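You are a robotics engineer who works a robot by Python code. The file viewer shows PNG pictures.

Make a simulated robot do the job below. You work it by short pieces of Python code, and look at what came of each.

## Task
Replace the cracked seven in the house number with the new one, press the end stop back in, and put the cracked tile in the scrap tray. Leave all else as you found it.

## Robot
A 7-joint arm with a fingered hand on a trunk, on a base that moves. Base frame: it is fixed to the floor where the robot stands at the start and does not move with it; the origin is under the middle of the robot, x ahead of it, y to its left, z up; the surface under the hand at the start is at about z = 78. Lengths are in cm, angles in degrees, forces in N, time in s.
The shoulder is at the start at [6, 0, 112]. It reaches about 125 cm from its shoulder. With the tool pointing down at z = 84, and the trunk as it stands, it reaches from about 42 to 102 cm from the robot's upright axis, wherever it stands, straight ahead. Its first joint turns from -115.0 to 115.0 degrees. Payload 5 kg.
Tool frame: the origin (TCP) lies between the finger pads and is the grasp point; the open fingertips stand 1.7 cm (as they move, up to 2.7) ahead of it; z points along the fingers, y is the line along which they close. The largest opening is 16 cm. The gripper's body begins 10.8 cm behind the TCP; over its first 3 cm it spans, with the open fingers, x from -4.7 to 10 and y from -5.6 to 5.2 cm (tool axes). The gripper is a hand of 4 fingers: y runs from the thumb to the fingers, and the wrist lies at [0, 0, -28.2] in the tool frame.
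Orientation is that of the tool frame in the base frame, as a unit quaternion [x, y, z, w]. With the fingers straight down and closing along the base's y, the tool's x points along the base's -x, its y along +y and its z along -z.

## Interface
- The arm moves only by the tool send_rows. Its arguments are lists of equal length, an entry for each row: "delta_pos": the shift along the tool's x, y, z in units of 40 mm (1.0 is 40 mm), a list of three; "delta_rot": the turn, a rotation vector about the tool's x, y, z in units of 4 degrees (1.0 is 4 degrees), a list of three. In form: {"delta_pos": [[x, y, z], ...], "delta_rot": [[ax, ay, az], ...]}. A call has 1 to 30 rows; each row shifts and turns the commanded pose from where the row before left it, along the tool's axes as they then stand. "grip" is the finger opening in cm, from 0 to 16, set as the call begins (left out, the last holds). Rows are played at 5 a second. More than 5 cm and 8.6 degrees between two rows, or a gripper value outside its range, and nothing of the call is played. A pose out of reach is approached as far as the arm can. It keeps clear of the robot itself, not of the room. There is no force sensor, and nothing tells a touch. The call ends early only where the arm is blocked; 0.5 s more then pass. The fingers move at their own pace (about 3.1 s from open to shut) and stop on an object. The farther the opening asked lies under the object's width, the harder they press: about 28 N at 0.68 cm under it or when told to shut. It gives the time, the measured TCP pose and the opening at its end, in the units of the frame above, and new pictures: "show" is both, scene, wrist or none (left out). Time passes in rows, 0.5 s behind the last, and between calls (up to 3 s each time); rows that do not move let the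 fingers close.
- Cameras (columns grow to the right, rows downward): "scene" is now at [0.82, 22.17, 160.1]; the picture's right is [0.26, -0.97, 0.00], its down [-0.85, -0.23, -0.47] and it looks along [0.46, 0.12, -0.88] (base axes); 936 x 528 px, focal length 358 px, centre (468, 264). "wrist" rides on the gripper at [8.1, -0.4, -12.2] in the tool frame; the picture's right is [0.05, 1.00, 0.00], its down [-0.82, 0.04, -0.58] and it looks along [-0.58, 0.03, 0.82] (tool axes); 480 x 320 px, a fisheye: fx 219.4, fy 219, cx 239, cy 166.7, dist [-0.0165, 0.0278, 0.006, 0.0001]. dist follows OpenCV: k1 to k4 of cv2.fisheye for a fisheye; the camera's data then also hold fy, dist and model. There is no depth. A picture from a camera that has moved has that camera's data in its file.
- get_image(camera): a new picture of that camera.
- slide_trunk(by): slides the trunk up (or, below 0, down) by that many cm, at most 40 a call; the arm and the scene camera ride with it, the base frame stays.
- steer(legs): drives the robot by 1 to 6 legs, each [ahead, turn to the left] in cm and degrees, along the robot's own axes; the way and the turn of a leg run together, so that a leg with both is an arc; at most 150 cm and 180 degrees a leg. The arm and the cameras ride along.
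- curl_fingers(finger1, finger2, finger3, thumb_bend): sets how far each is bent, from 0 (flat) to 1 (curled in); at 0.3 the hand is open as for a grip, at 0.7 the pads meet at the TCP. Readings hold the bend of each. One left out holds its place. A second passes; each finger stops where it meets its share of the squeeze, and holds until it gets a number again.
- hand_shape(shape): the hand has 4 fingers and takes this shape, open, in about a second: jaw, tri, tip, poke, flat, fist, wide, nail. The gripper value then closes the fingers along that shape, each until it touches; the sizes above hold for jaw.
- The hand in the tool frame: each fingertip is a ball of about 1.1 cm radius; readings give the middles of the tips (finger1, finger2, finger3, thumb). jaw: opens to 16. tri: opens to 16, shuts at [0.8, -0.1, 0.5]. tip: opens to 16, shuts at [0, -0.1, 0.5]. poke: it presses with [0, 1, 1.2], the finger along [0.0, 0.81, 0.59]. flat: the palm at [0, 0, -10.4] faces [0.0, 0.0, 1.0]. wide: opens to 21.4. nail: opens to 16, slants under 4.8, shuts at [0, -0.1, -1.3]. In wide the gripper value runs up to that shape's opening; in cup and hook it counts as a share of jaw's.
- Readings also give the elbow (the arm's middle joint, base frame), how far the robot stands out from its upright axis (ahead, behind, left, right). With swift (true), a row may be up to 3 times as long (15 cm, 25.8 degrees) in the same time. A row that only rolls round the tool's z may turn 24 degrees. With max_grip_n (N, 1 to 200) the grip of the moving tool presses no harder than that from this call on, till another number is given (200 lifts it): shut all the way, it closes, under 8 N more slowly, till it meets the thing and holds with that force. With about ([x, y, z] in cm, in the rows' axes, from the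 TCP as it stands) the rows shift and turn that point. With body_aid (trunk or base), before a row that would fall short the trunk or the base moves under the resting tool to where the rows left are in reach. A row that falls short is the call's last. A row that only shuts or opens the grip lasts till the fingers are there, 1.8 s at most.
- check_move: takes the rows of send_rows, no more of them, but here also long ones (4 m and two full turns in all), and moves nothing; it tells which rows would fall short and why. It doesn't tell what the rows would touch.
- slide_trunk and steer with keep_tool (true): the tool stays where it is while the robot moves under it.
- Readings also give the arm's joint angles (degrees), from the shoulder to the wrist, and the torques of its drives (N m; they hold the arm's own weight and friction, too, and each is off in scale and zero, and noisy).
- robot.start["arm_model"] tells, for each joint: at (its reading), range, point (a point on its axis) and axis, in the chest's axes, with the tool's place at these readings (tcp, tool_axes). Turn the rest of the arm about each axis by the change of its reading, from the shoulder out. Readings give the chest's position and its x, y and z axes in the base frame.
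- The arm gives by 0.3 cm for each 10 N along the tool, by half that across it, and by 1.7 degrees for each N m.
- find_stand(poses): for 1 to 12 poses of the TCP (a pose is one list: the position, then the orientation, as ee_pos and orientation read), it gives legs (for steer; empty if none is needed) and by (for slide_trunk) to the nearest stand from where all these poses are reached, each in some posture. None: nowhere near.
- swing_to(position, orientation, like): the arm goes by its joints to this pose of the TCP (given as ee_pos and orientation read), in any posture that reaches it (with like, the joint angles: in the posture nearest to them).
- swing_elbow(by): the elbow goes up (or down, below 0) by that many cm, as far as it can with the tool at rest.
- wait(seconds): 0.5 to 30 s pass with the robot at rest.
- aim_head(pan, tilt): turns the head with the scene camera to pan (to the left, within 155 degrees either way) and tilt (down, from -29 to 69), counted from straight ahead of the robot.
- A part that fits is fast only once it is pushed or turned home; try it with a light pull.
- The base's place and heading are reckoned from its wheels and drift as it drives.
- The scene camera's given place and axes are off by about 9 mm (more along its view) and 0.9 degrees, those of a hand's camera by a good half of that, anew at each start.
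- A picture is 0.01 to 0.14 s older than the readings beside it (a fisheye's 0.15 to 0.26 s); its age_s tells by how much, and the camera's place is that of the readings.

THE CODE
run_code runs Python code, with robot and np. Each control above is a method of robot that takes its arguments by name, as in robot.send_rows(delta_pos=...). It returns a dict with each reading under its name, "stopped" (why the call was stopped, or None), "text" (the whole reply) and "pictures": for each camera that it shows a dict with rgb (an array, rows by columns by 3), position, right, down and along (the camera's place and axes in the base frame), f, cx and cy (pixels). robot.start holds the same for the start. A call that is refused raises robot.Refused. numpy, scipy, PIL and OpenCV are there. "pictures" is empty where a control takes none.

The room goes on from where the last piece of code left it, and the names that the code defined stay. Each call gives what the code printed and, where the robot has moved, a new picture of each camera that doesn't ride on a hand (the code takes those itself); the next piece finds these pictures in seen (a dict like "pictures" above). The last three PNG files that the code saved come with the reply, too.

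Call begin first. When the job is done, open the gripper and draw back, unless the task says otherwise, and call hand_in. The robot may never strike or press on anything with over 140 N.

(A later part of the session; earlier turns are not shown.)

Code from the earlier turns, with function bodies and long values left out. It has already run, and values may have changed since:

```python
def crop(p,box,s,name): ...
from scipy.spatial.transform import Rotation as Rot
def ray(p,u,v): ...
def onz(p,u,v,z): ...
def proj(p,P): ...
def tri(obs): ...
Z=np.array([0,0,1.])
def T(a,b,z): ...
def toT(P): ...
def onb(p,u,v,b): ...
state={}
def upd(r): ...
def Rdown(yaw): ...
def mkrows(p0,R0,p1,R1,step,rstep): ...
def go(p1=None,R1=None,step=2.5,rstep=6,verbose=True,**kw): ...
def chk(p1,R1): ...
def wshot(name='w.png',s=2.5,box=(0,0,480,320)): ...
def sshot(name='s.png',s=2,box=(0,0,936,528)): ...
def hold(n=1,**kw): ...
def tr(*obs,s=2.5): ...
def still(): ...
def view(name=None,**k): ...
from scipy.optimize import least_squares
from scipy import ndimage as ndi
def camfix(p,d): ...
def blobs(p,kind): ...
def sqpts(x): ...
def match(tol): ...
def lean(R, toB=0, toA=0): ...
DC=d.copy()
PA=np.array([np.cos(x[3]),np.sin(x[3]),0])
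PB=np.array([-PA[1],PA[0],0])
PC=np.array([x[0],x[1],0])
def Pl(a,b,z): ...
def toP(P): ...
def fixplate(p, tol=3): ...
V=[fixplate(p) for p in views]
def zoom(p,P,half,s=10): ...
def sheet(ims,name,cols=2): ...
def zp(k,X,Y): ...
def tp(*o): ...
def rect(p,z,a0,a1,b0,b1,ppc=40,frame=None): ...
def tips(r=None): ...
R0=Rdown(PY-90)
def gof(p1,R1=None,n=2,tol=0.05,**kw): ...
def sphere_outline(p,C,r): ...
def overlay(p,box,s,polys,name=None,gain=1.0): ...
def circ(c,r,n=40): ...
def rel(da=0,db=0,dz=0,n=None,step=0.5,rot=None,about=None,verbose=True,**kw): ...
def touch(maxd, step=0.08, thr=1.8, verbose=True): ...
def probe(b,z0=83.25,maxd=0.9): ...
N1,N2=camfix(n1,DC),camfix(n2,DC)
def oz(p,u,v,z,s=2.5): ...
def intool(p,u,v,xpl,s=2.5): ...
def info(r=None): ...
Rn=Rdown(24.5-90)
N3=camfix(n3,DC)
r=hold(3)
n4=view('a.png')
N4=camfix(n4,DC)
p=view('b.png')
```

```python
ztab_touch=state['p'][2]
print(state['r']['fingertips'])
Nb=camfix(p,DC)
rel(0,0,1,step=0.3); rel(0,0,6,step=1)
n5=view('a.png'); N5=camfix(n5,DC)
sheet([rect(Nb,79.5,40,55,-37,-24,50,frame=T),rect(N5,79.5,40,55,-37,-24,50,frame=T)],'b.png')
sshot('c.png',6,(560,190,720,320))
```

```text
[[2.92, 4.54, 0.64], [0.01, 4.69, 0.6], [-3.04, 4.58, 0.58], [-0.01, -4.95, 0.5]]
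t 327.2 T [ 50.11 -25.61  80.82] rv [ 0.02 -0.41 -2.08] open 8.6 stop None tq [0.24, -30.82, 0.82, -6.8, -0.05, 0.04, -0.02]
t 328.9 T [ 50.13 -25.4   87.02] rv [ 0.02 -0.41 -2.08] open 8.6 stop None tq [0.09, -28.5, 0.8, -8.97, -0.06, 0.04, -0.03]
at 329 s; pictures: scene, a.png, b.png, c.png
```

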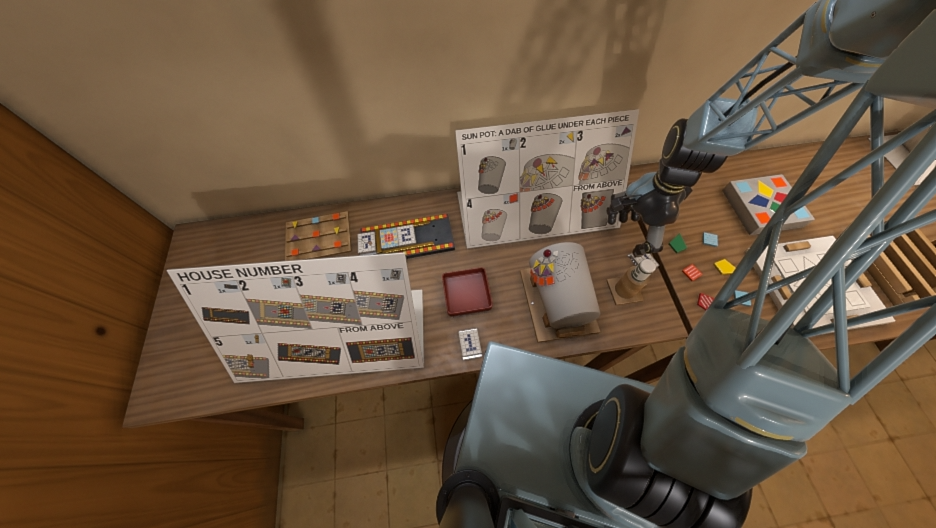

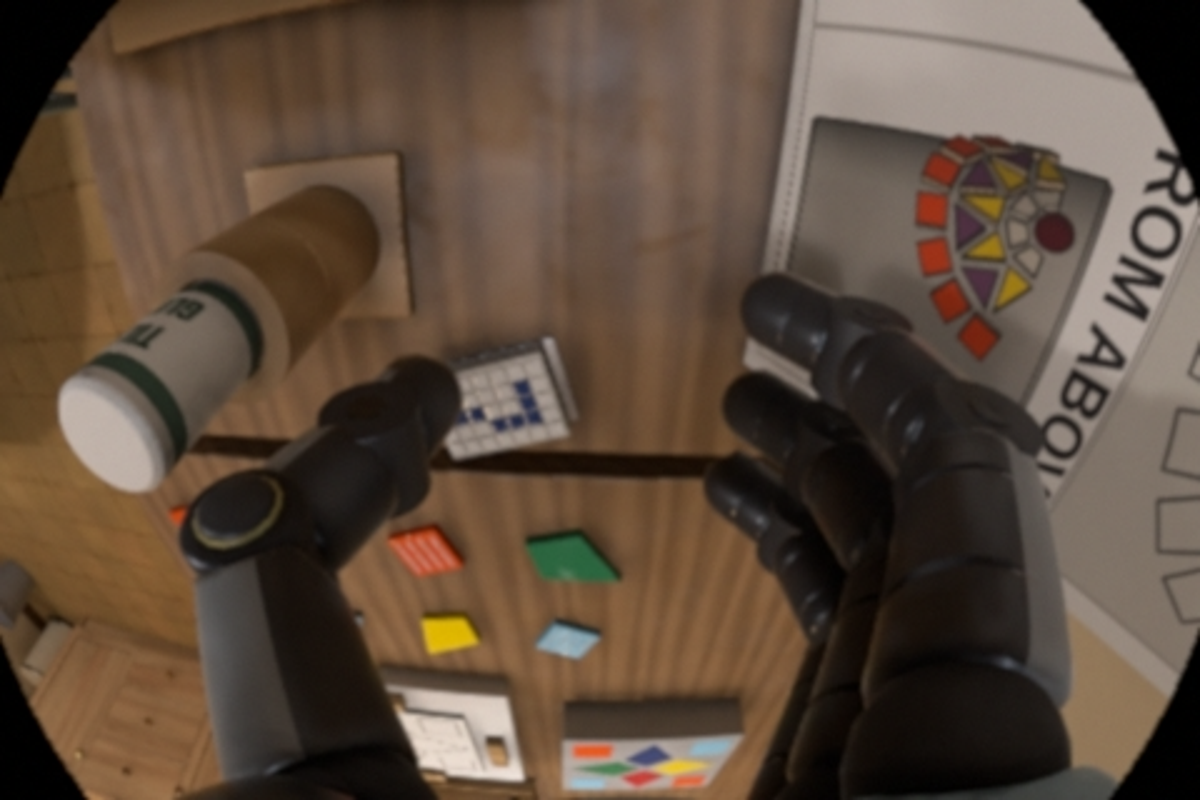

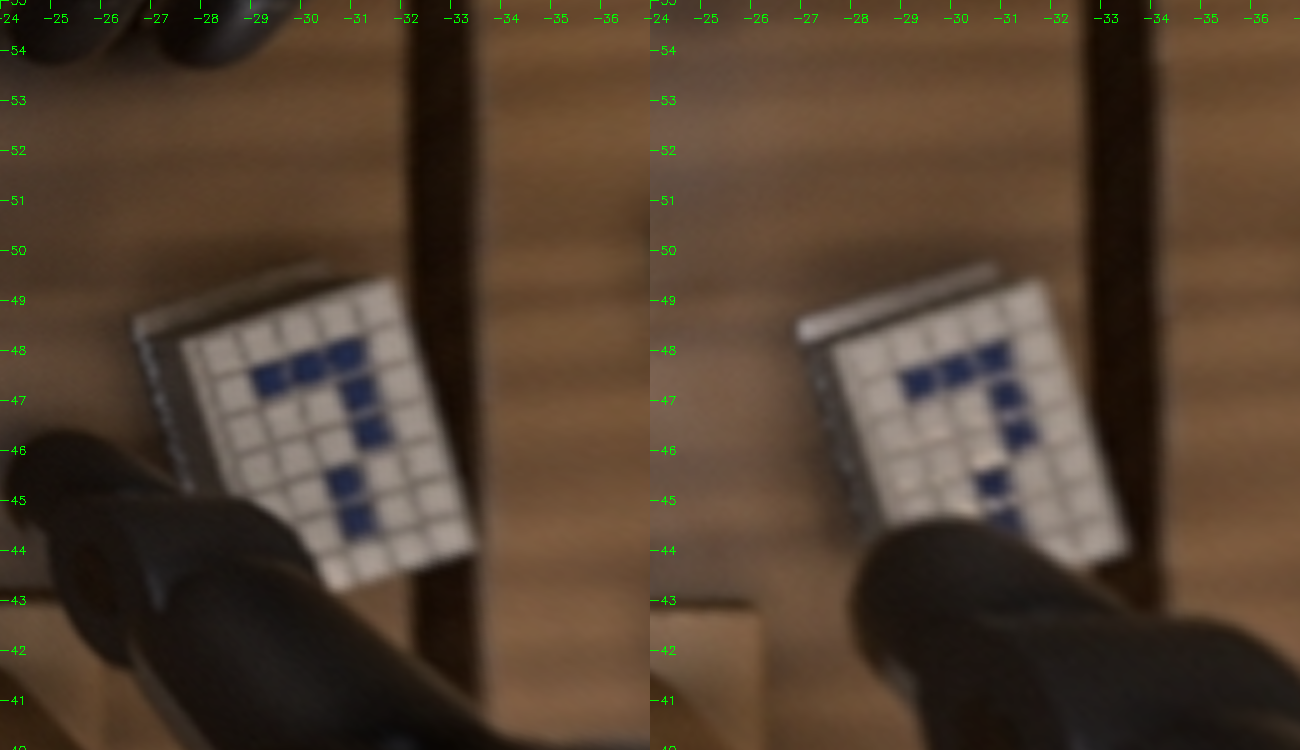

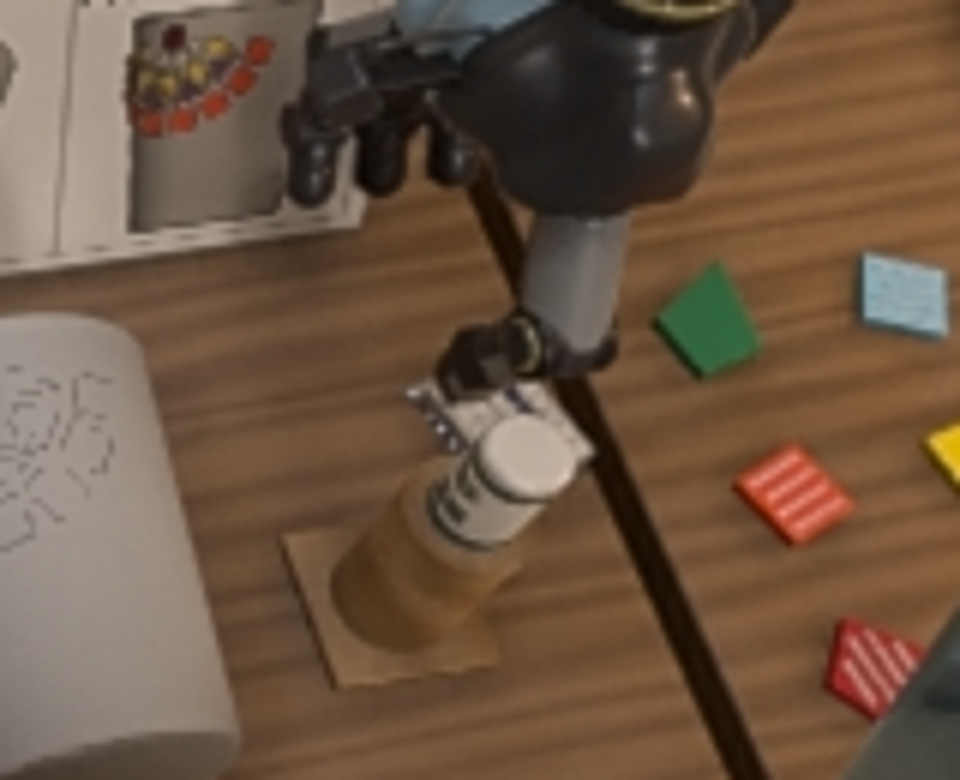

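```python
go(T(50.1,-30.8,87),step=1.2)
Rn=Rdown(23.8+17-90)
gof(T(46.2,-30.65,86),Rn,step=1.0,rstep=4)
n6=view('a.png'); N6=camfix(n6,DC)
def tileframe(c,yaw):
    e1=np.array([np.cos(np.radians(yaw)),np.sin(np.radians(yaw)),0]); e2=np.array([-e1[1],e1[0],0]); c=np.array([c[0],c[1],0])
    return lambda a,b,z: c+a*e1+b*e2+z*Z
TF=tileframe(T(46.1,-30.6,0),23.8+17)
rect(N6,79.45,-6,6,-6,6,60,frame=TF).save('b.png')
```

```text
t 330.7 T [ 49.92 -30.69  86.78] rv [ 0.08 -0.32 -2.08] open 8.6 stop None tq [-0.61, -30.82, 0.67, -9.15, -0.17, -0.08, 0.06]
t 333.1 T [ 46.2  -30.72  86.09] rv [ 0.45 -0.14 13.73] open 8.6 stop None tq [-0.11, -28.34, 0.9, -8.66, -0.18, 0.07, 0.04]
at 334 s; pictures: scene, a.png, b.png
```

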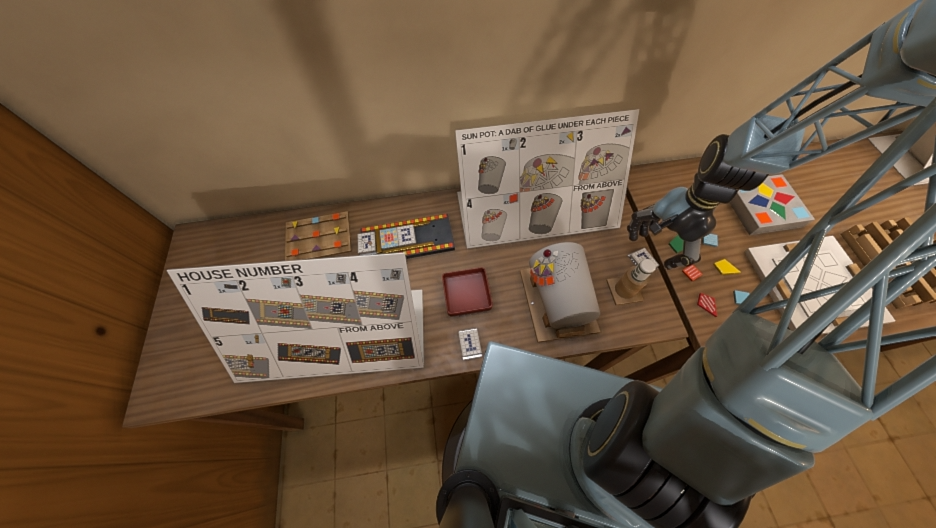

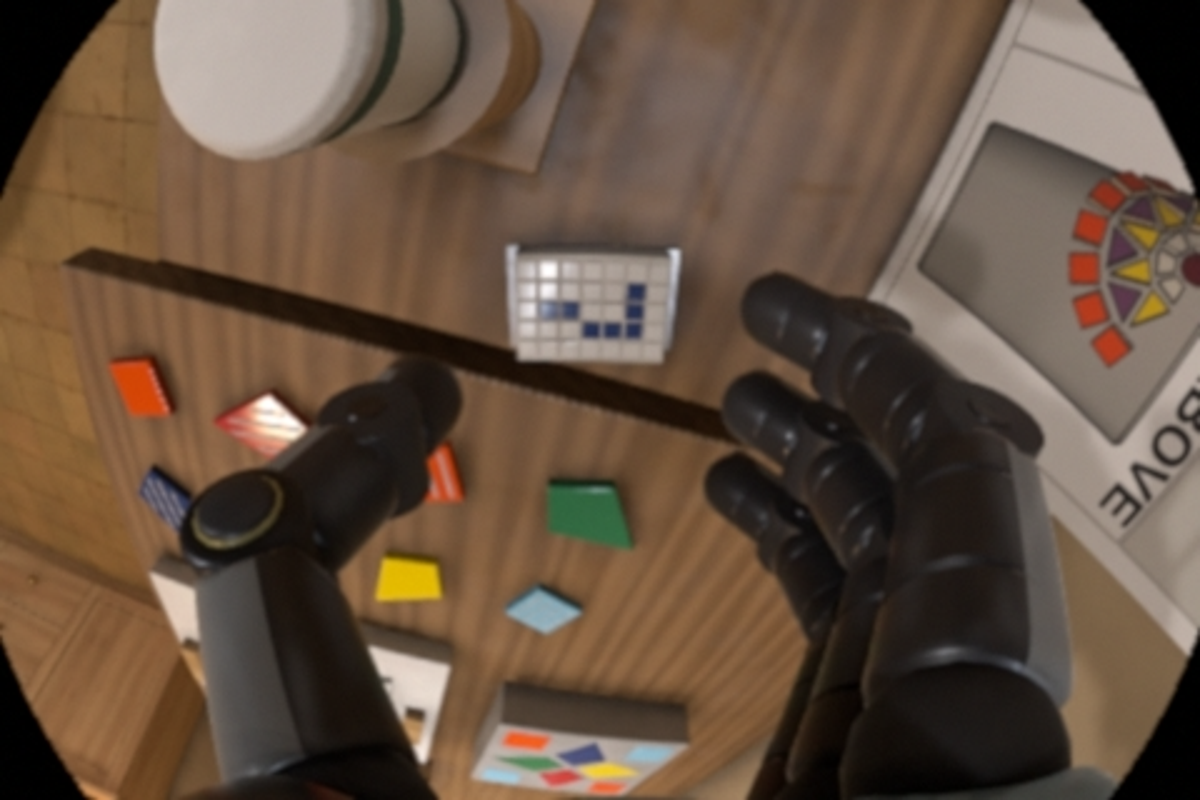

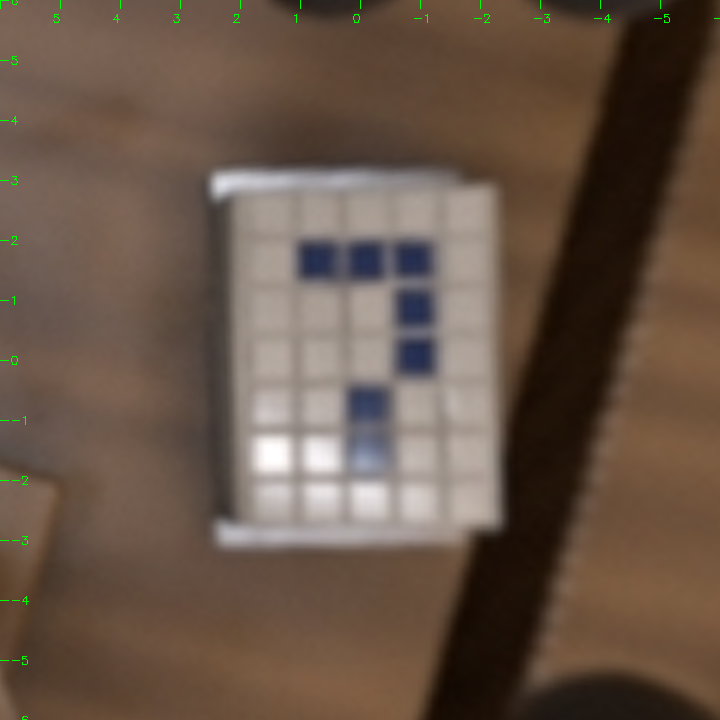

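```python
Rn=Rdown(23.8+17.6-90)
gof(TF(0.05,-0.2,82.5),Rn,step=0.6)
n7=view('a.png'); N7=camfix(n7,DC)
rect(N7,79.45,-6,6,-6,6,60,frame=TF).save('b.png')
print(state['r']['fingertips'])
```

```text
t 336.2 T [ 46.14 -30.74  82.43] rv [ 0.04 -0.16 14.14] open 8.6 stop None tq [0.27, -30.16, 1.41, -7.24, -0.14, -0.05, -0.05]
[[3.01, 4.74, 0.61], [0.01, 4.69, 0.6], [-3.04, 4.58, 0.58], [-0.01, -4.95, 0.5]]
at 337 s; pictures: scene, a.png, b.png
```

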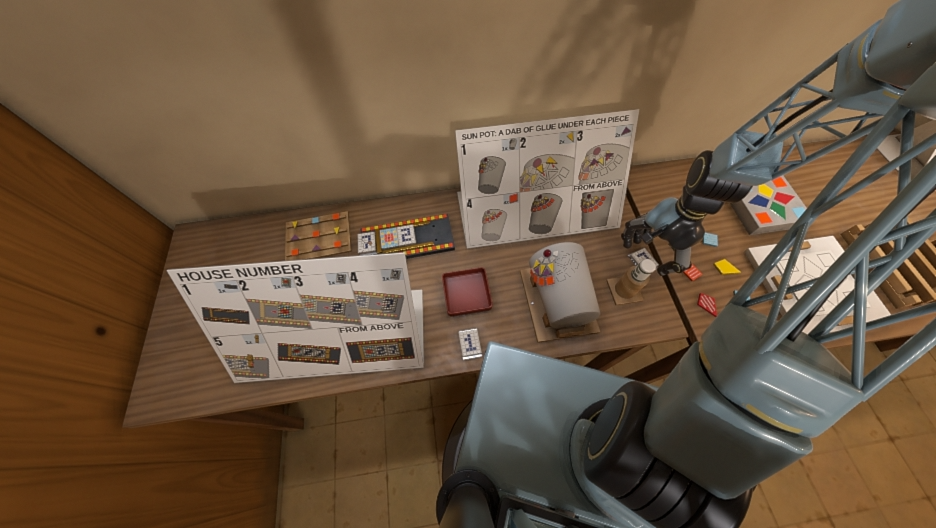

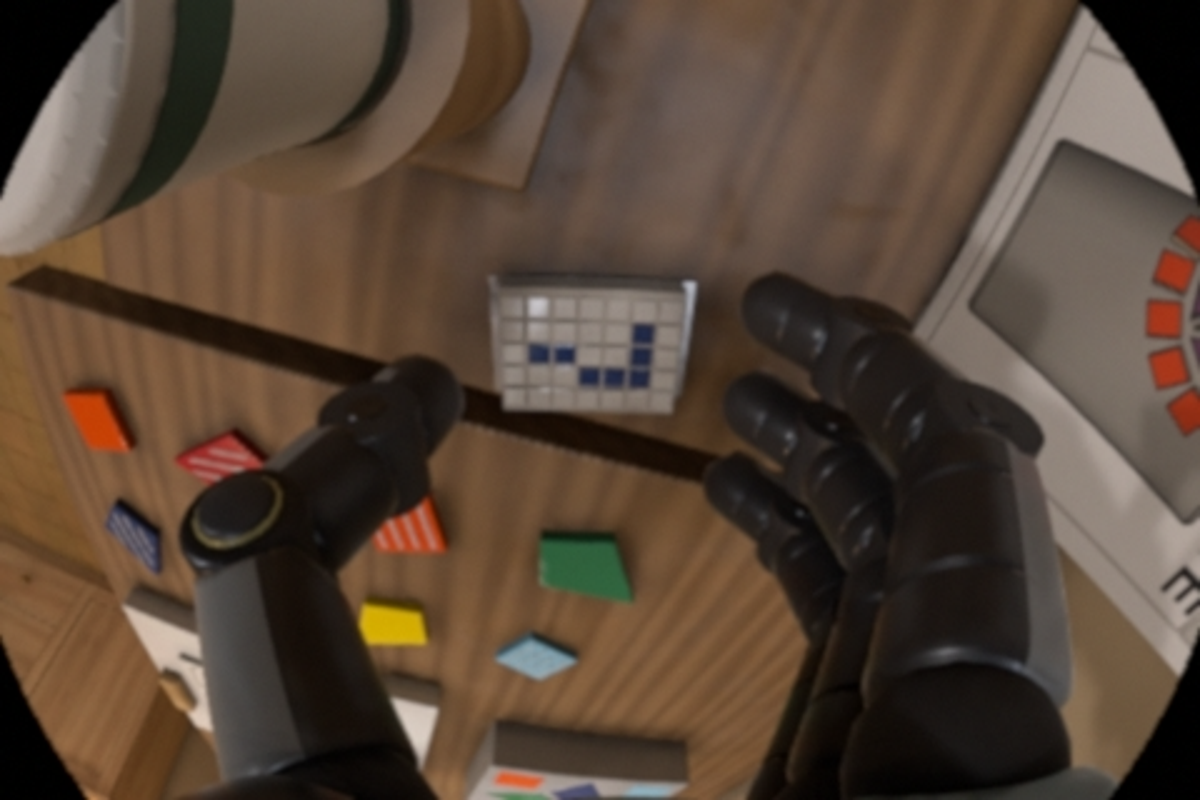

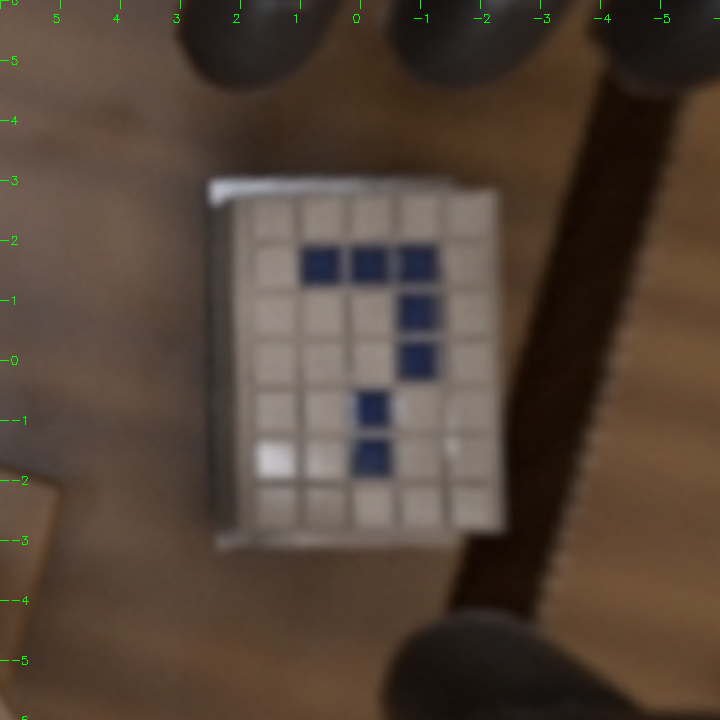

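```python
rel(0,0,80.5-state['p'][2],step=0.4,max_grip_n=10)
rel(0,0,80.2-state['p'][2],step=0.15)
p0=view()
r=upd(robot.curl_fingers(finger2=0.62,thumb_bend=0.62)); print(r['fingertips'],r['bend'])
for i in range(4):
    r=hold(4); print(r['fingertips'],r['bend'],r['joint torques'])
p1=view()
sheet([overlay(p0,(150,90,330,200),4,[],None,1.6),overlay(p1,(150,90,330,200),4,[],None,1.6)],'a.png')
```

```text
t 338.0 T [ 46.33 -30.66  80.53] rv [-0.06 -0.1  14.25] open 8.6 stop None tq [0.71, -31.64, 0.83, -6.6, -0.18, -0.02, -0.06]
t 338.9 T [ 46.24 -30.7   80.09] rv [ 0.04 -0.16 14.14] open 8.6 stop None tq [-0.31, -31.9, 1.02, -6.83, -0.15, 0.1, 0.01]
[[3.01, 4.74, 0.61], [0.01, 4.2, 0.69], [-3.04, 4.58, 0.58], [0.05, -3.43, 0.52]] [0.52, 0.54, 0.52, 0.6]
[[3.01, 4.74, 0.61], [-0.03, 4.42, 0.7], [-3.04, 4.58, 0.58], [0.03, -3.11, 0.43]] [0.52, 0.53, 0.52, 0.61] [-0.57, -30.08, 1.54, -6.79, -0.07, -0.17, -0.01]
[[3.01, 4.74, 0.61], [-0.03, 4.42, 0.7], [-3.04, 4.58, 0.58], [0.03, -3.11, 0.43]] [0.52, 0.53, 0.52, 0.61] [-0.53, -30.28, 1.45, -6.76, -0.07, -0.17, -0.02]
[[3.01, 4.74, 0.61], [-0.03, 4.42, 0.7], [-3.04, 4.58, 0.58], [0.03, -3.11, 0.43]] [0.52, 0.53, 0.52, 0.61] [-0.67, -30.25, 1.67, -6.76, -0.07, -0.15, 0.0]
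[[3.01, 4.74, 0.61], [-0.03, 4.42, 0.7], [-3.04, 4.58, 0.58], [0.03, -3.11, 0.43]] [0.52, 0.53, 0.52, 0.61] [-0.48, -30.1, 1.49, -6.73, -0.06, -0.18, 0.0]
at 345 s; pictures: scene, a.png
```

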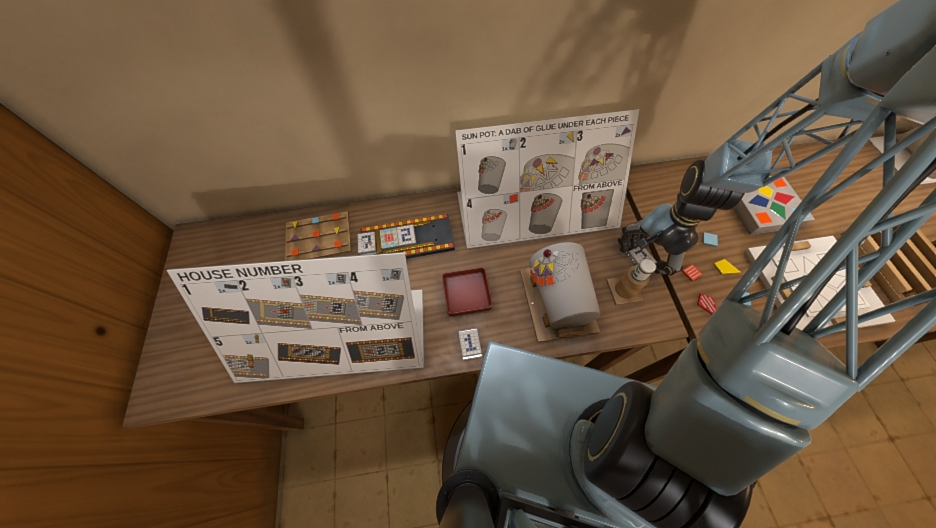

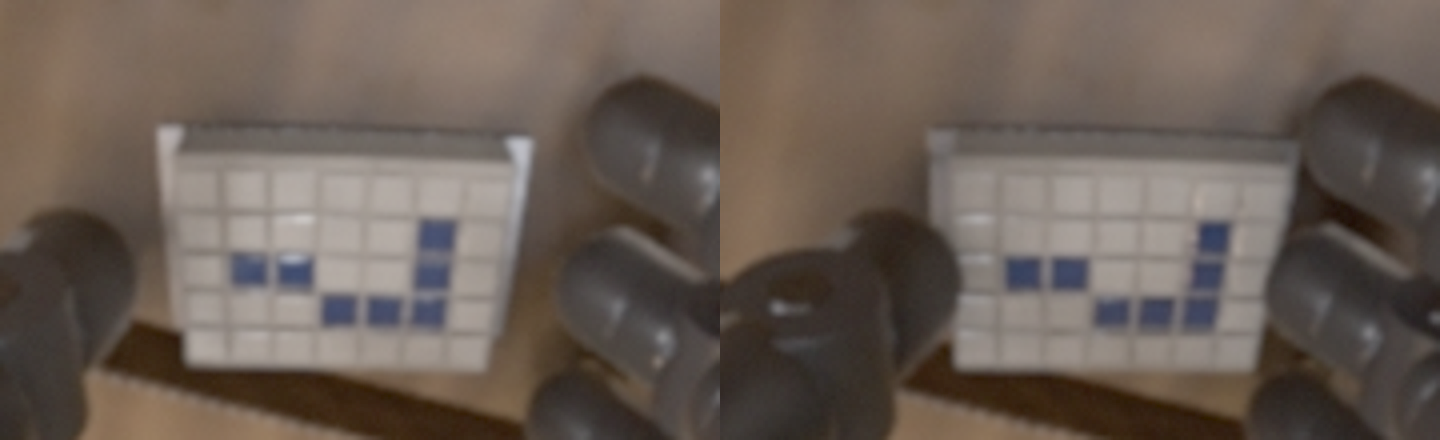

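```python
znew=state['p'][2]; print(znew)
rel(0,0,0.7,step=0.1)
p0=view(); print(state['r']['fingertips'])
rel(0,0,1.3,step=0.25)
p1=view(); print(state['r']['fingertips'])
sheet([overlay(p0,(150,90,330,200),4,[],None,1.6),overlay(p1,(150,90,330,200),4,[],None,1.6)],'a.png')
```

```text
80.22
t 346.3 T [ 46.18 -30.72  80.9 ] rv [ 0.04 -0.16 14.14] open 6.78 stop None tq [0.4, -31.09, 1.39, -7.17, 0.0, 0.03, -0.03]
[[3.01, 4.74, 0.61], [0.0, 4.48, 0.84], [-3.04, 4.58, 0.58], [0.0, -2.94, 0.37]]
t 348.4 T [ 46.12 -30.73  82.08] rv [ 0.04 -0.16 14.14] open 6.78 stop None tq [-0.03, -29.85, 1.43, -7.55, -0.08, -0.11, -0.02]
[[3.01, 4.74, 0.61], [0.0, 4.48, 0.84], [-3.04, 4.58, 0.58], [0.0, -2.94, 0.37]]
at 349 s; pictures: scene, a.png
```

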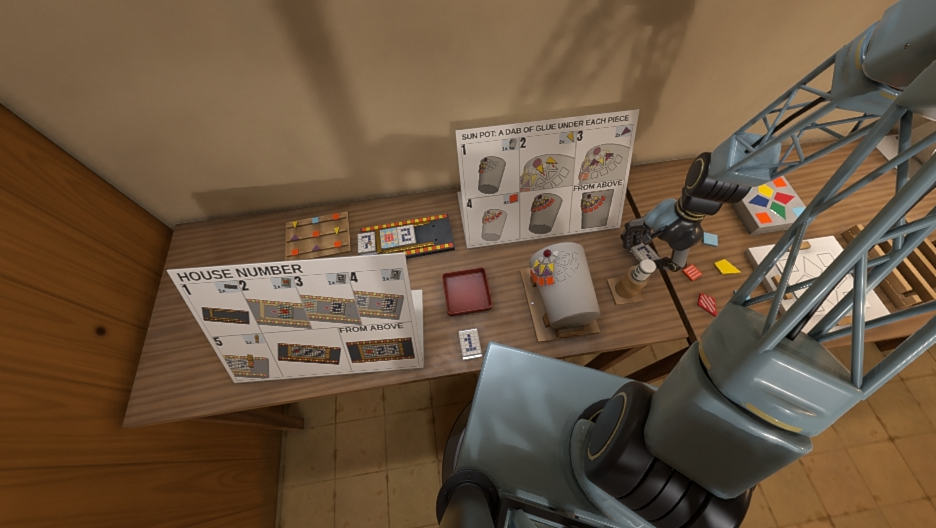

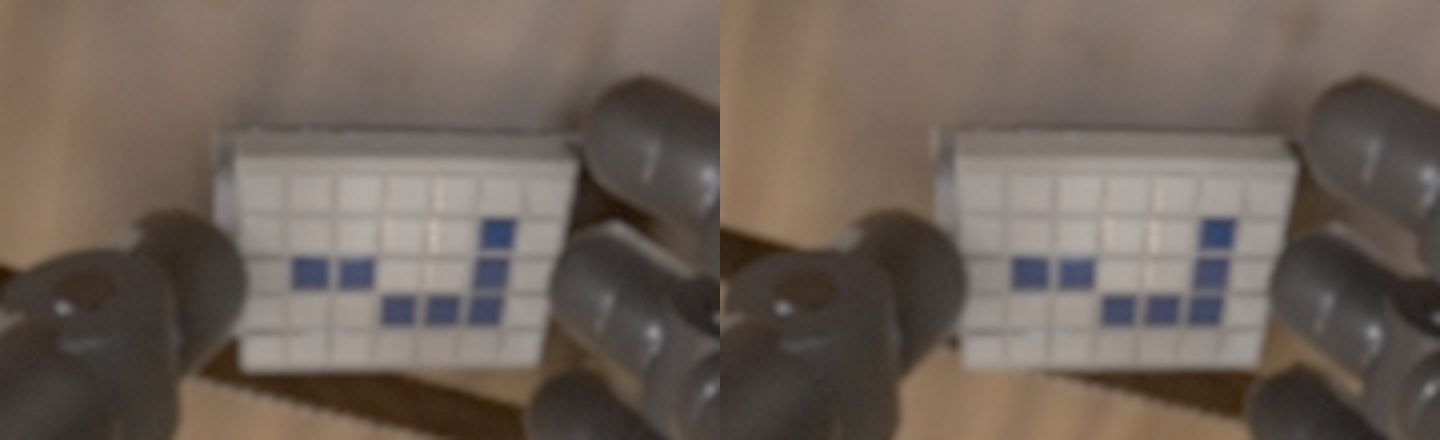

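```python
go(T(47.5,-31,88),step=0.8)
go(T(50,-30,97),step=1.2)
go(T(52,-20,97),R0,step=1.5,rstep=3)
go(T(52,18,97),R0,step=2.0)
p0=view()
FR='P'
go(Pl(-0.7,-6,90),R0,step=1.5)
p1=view('b.png'); print(state['r']['fingertips'])
sheet([overlay(p0,(150,90,330,200),4,[],None,1.6),overlay(p1,(150,90,330,200),4,[],None,1.6)],'a.png')
```

```text
t 350.9 T [ 47.61 -31.07  88.04] rv [ 0.04 -0.16 14.14] open 6.78 stop None tq [-0.26, -29.13, 1.26, -9.59, -0.18, 0.06, -0.01]
t 353.0 T [ 49.89 -29.87  97.1 ] rv [ 0.04 -0.16 14.14] open 6.78 stop None tq [0.13, -26.48, 1.19, -12.3, -0.1, 0.06, -0.07]
t 354.9 T [ 51.95 -19.94  97.  ] rv [ 0.12  0.2  -0.01] open 6.77 stop None tq [-0.47, -24.85, 1.78, -12.03, -0.02, 0.02, -0.02]
t 359.2 T [52.01 17.82 96.96] rv [-0.04 -0.51  0.08] open 6.77 stop None tq [0.02, -25.63, 2.27, -11.7, -0.11, -0.11, 0.0]
t 362.0 P [-0.85 -5.94 90.07] rv [-0.22 -0.14 -0.01] open 6.71 stop None tq [-0.49, -34.09, 3.0, -11.53, -0.19, -0.09, 0.07]
[[3.01, 4.74, 0.61], [0.0, 4.48, 0.84], [-3.04, 4.58, 0.58], [0.0, -2.94, 0.37]]
at 363 s; pictures: scene, b.png, a.png
```

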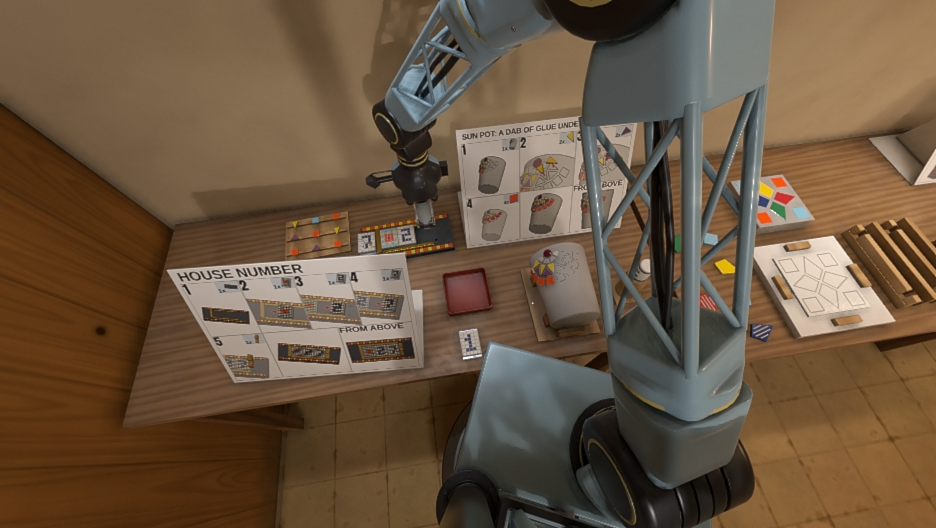

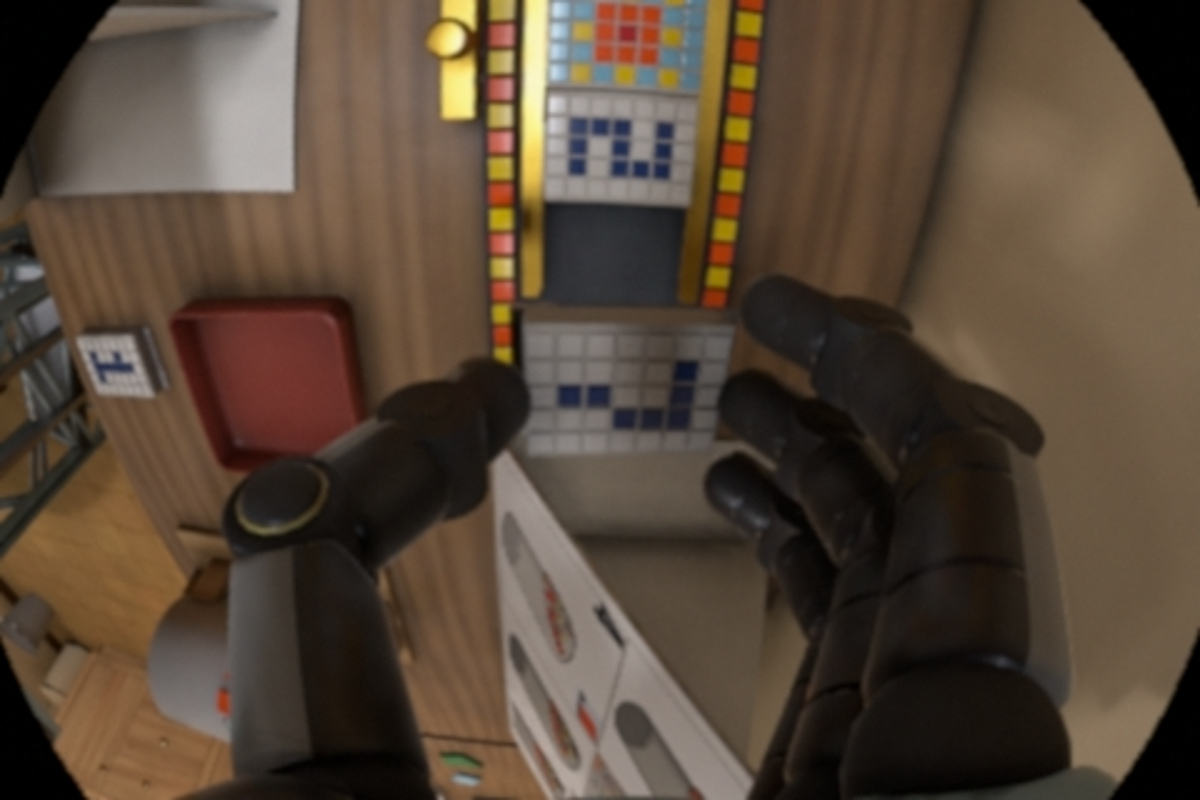

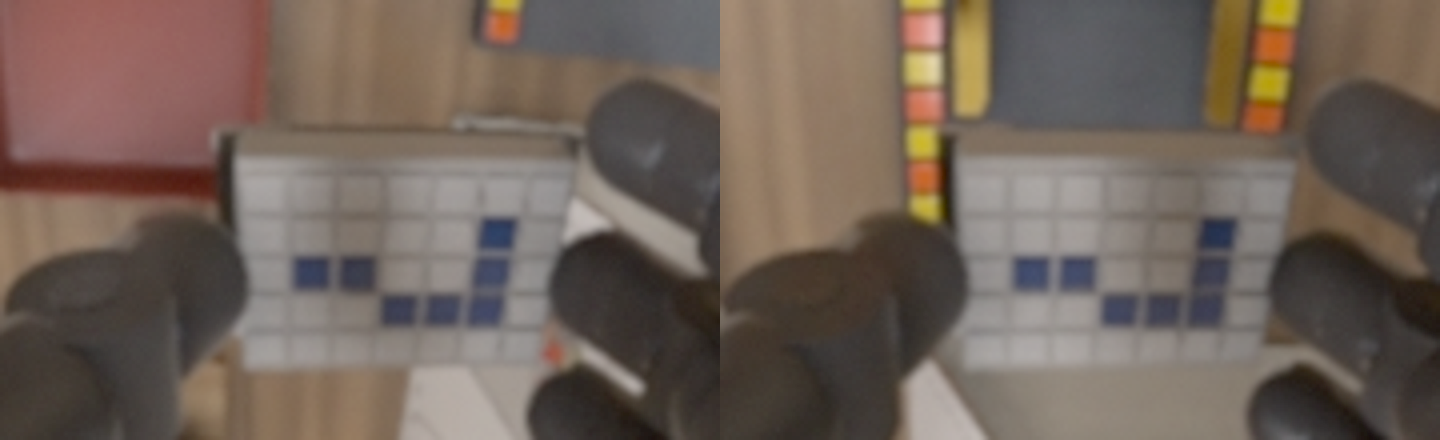

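```python
gof(Pl(-0.8,-9.2,83.5),R0,step=1.0)
r=upd(robot.curl_fingers(finger1=0.02,finger3=0.02)); r=hold(8); print(r['fingertips'],r['bend'])
BL7=[(2,1),(2,0),(2,-1),(1,-1),(0,-1),(-1,0),(-2,0)]
def template(ppc=20,blue=BL7,blur=0.09):
    aa=np.arange(-2.6,2.601,1/ppc); bb=np.arange(-1.8,1.801,1/ppc)
    AA,BB=np.meshgrid(aa,bb,indexing='ij')
    ia=np.round(AA/0.8); ib=np.round(BB/0.8); ins=(np.abs(AA-ia*0.8)<0.355)&(np.abs(BB-ib*0.8)<0.355)
    t=np.where(ins,1.0,0.72)
    for i,j in blue: t[ins&(ia==i)&(ib==j)]=0.2
    return AA,BB,ndi.gaussian_filter(t,blur*ppc)
def fittile(Q,a0,b0,z,yaw0=0,frame=None,free_z=False,blue=BL7):
    AA,BB,t=template(blue=blue); g=ndi.gaussian_filter(Q['rgb'][...,0].astype(float),0.4); f=frame or Pl
    o=f(0,0,0); ea=f(1,0,0)-o; eb=f(0,1,0)-o
    def samp(v):
        c,s=np.cos(np.radians(v[2])),np.sin(np.radians(v[2])); zz=v[3] if free_z else z
        P=o+(v[0]+c*AA-s*BB)[...,None]*ea+(v[1]+s*AA+c*BB)[...,None]*eb+zz*Z
        uv=proj(Q,P); return ndi.map_coordinates(g,[uv[...,1],uv[...,0]],order=1)
    def hp(x): return x-ndi.gaussian_filter(x,10)
    th_=hp(t); th_/=np.linalg.norm(th_)
    def resid(v):
        s=hp(np.log(samp(v)+20)); return (s/np.linalg.norm(s)-th_).ravel()
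    best=min(((np.sum(resid([a0+da,b0+db,yaw0,z])**2),da,db) for da in(-.4,-.2,0,.2,.4) for db in(-.4,-.2,0,.2,.4)))
    v0=[a0+best[1],b0+best[2],yaw0]+([z] if free_z else [])
    s=least_squares(resid,v0,diff_step=None,x_scale=[1,1,10]+([1] if free_z else []),jac='3-point')
    return s.x,round(1-s.cost,3)
p=view('b.png'); Q=fixplate(p); print(Q['n'],Q['dd'][:3],np.degrees(Q['dd'][3:])); info()
zt=state['p'][2]-0.75
print(fittile(Q,0,-9.1,zt),fittile(Q,0,-9.1,zt,free_z=True))
BL2=[(2,1),(2,0),(2,-1),(1,-1),(0,-1),(0,0),(0,1),(-1,1),(-2,1),(-2,0),(-2,-1)]
print('two',fittile(Q,0,0,81,blue=BL2),fittile(Q,0,0,81,blue=BL2,free_z=True))
print('old7 at start',[fittile(V[i],0,-4.45,81,free_z=True) for i in (3,9,11)])
rect(Q,zt,-6,6,-14,0,70).save('a.png')
```

```text
t 365.5 P [-0.86 -9.09 83.55] rv [-0.22 -0.14 -0.01] open 6.71 stop None tq [-0.01, -35.94, 2.44, -10.18, -0.21, 0.05, 0.04]
[[2.93, 7.05, 0.66], [0.03, 4.6, 0.78], [-2.98, 6.91, 0.48], [-0.03, -2.89, 0.46]] [0.4, 0.52, 0.41, 0.61]
20 [-0.02 -0.06  0.  ] [ 0.1  -0.03 -0.05]
t 368.8 P [-0.87 -9.08 83.55] rv [-0.22 -0.14 -0.01] open 8.85 stop None tq [-0.23, -35.48, 2.81, -9.95, -0.16, -0.07, 0.02]
(array([ 0.15, -8.94,  2.38]), np.float64(0.892)) (array([ 0.23, -9.3 ,  2.2 , 82.24]), np.float64(0.924))
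two (array([ 0.03, -0.12,  0.4 ]), np.float64(0.477)) (array([ 0.05, -0.11,  0.41, 80.78]), np.float64(0.496))
old7 at start [(array([ 0.32, -4.41, -0.16, 80.33]), np.float64(0.86)), (array([ 0.09, -4.64,  0.03, 80.48]), np.float64(0.846)), (array([-0.06, -4.41, -1.22, 81.11]), np.float64(0.609))]
at 369 s; pictures: scene, b.png, a.png
```

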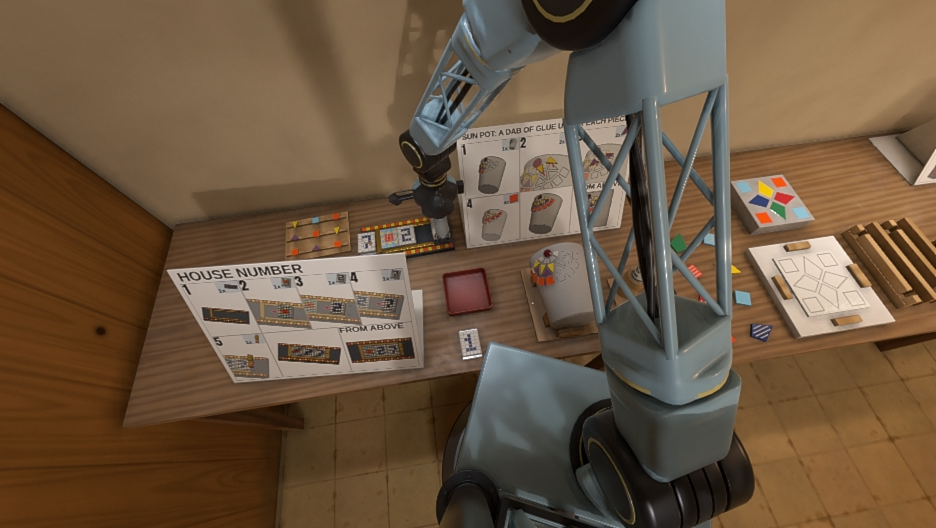

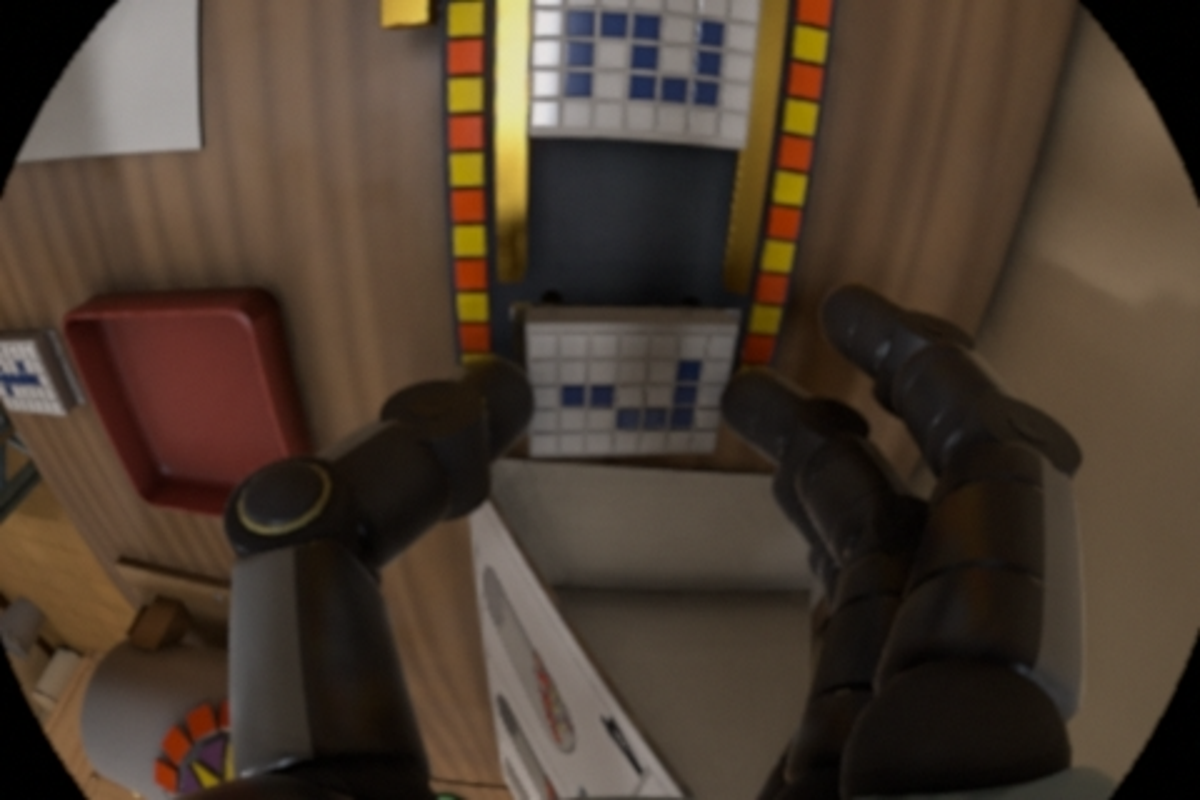

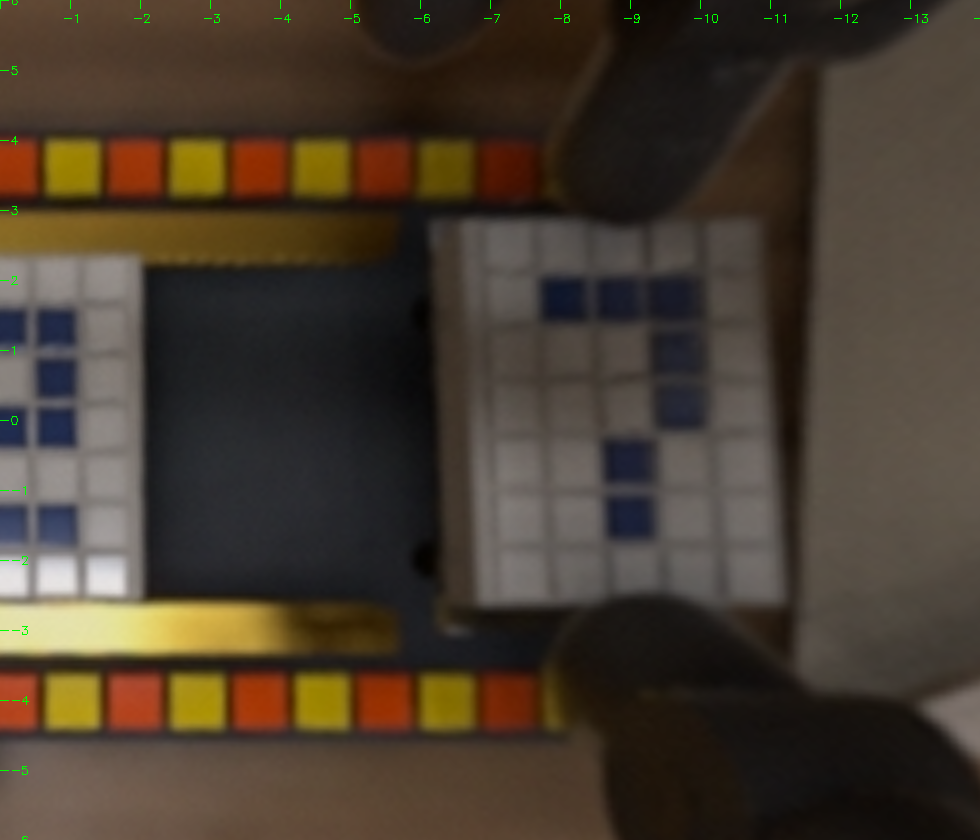

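```python
def fit6(Q,a0,b0,z0,yaw0=0,blue=BL7,pitch=0.8,fix=None):
    AA,BB,t=template(blue=blue); g=ndi.gaussian_filter(Q['rgb'][...,0].astype(float),0.4)
    L=np.stack([AA,BB,0*AA],-1)*pitch/0.8; M=np.stack([PA,PB,Z],1)
    def hp(x): return x-ndi.gaussian_filter(x,10)
    th_=hp(t); th_/=np.linalg.norm(th_)
    def resid(v):
        Rm=Rot.from_euler('xyz',v[3:],degrees=True).as_matrix()
        P=PC+(L@Rm.T+v[:3])@M.T; uv=proj(Q,P)
        s=hp(np.log(ndi.map_coordinates(g,[uv[...,1],uv[...,0]],order=1)+20)); return (s/np.linalg.norm(s)-th_).ravel()
    best=min(((np.sum(resid(np.array([a0+da,b0+db,z0,0,0,yaw0]))**2),da,db) for da in(-.4,-.2,0,.2,.4) for db in(-.4,-.2,0,.2,.4)))
    s=least_squares(resid,np.array([a0+best[1],b0+best[2],z0,0,0,yaw0]),x_scale=[1,1,1,10,10,10],jac='3-point')
    return s.x,round(1-s.cost,3)
for pit in (0.78,0.79,0.8): print(pit,fit6(V[9],0,-4.45,81,pitch=pit),fit6(V[3],0,-4.45,81,pitch=pit))
hold(15); print(state['r']['fingertips'],state['r']['bend'])
p=view(); Q=fixplate(p); info()
print(fit6(Q,0.1,-9.0,82.7,pitch=0.78))
```

```text
0.78 (array([ 0.04, -4.42, 81.12,  4.07,  0.76, -0.16]), np.float64(0.848)) (array([ 0.35, -4.41, 80.21, -0.76, -6.18, -0.51]), np.float64(0.863))
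0.79 (array([ 0.06, -4.5 , 80.88,  4.08,  0.78, -0.16]), np.float64(0.848)) (array([ 0.46, -4.4 , 79.94, -0.77, -6.2 , -0.52]), np.float64(0.863))
0.8 (array([ 0.08, -4.59, 80.64,  4.07,  0.77, -0.16]), np.float64(0.848)) (array([ 0.57, -4.39, 79.67, -0.77, -6.2 , -0.52]), np.float64(0.863))
[[2.93, 7.05, 0.66], [0.03, 4.6, 0.78], [-2.98, 6.91, 0.48], [-0.03, -2.89, 0.46]] [0.4, 0.52, 0.41, 0.61]
t 372.4 P [-0.87 -9.08 83.55] rv [-0.22 -0.14 -0.01] open 8.85 stop None tq [-0.18, -35.71, 3.1, -9.85, -0.15, -0.08, 0.0]
(array([ 0.2 , -9.01, 82.68, -1.24,  5.3 , -0.52]), np.float64(0.931))
at 372 s; pictures: scene
```

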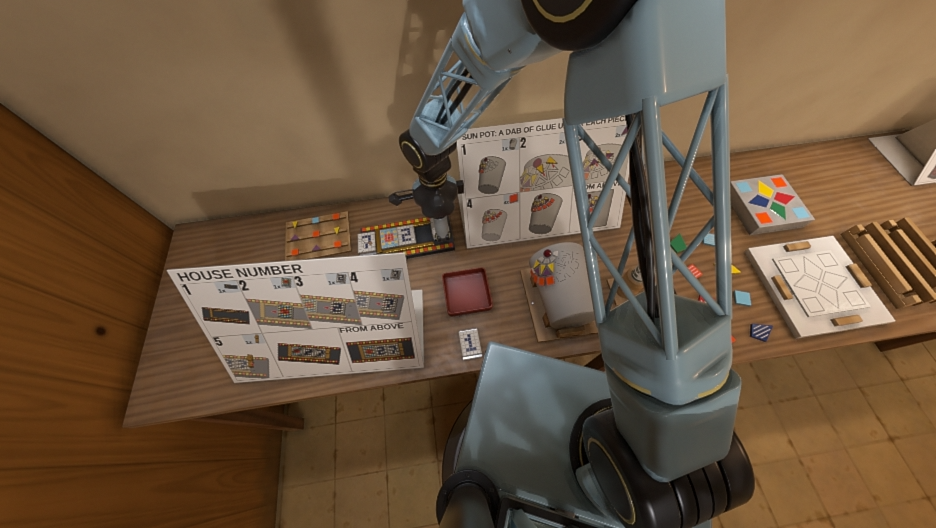

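```python
rel(-0.2,-0.17,0,rot=(1.0,-4.5,0.3),n=3,about=(0,1.0,1.4))
rel(0,0,-1.2,step=0.4)
p=view(); Q=fixplate(p); info(); print(fit6(Q,0,-9.15,81.5,pitch=0.785))
h=touch(0.8,thr=1.8)
p=view(); Q=fixplate(p); info(); print(fit6(Q,0,-9.15,81.0,pitch=0.785),fittile(Q,0,-9.15,81.0)); print(tips())
rect(Q,81.0,-6,6,-14,0,70).save('a.png'); overlay(p,(150,70,330,200),6,[],'b.png',1.6)
```

```text
t 373.5 P [-1.27 -9.29 83.4 ] rv [ 2.98 -3.7   0.34] open 8.85 stop None tq [-0.89, -34.14, 2.63, -9.7, -0.09, -0.19, 0.05]
t 374.5 P [-1.06 -9.28 82.27] rv [ 2.98 -3.7   0.34] open 8.85 stop None tq [-0.48, -35.37, 2.05, -9.17, -0.22, -0.24, 0.03]
t 375.0 P [-1.08 -9.29 82.3 ] rv [ 2.98 -3.7   0.34] open 8.85 stop None tq [-0.16, -34.84, 2.21, -9.2, -0.2, -0.28, -0.02]
(array([-0.02, -9.2 , 81.44,  0.12,  0.8 , -0.25]), np.float64(0.933))
[[  0.08   0.16   0.24   0.32]
 [ 81.99  82.14  82.1   82.03]
 [-44.23 -44.08 -44.48 -42.19]]
t 376.9 P [-1.28 -9.36 82.03] rv [ 3.09 -3.5   0.5 ] open 8.84 stop None tq [-0.4, -32.95, 2.35, -9.24, -0.1, -0.43, -0.05]
t 377.4 P [-1.12 -9.43 82.06] rv [ 3.04 -3.61  0.44] open 9.56 stop None tq [-0.37, -31.29, 2.94, -6.91, 0.11, 0.01, 0.0]
(array([-0.09, -9.19, 81.29, -0.56,  1.11, -0.32]), np.float64(0.929)) (array([-0.04, -9.37,  0.18]), np.float64(0.929))
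[[  6.6   -6.36  82.23]
 [  3.52  -9.35  81.65]
 [  6.47 -12.36  82.18]
 [ -4.06  -9.52  81.37]]
at 378 s; pictures: scene, a.png, b.png
```

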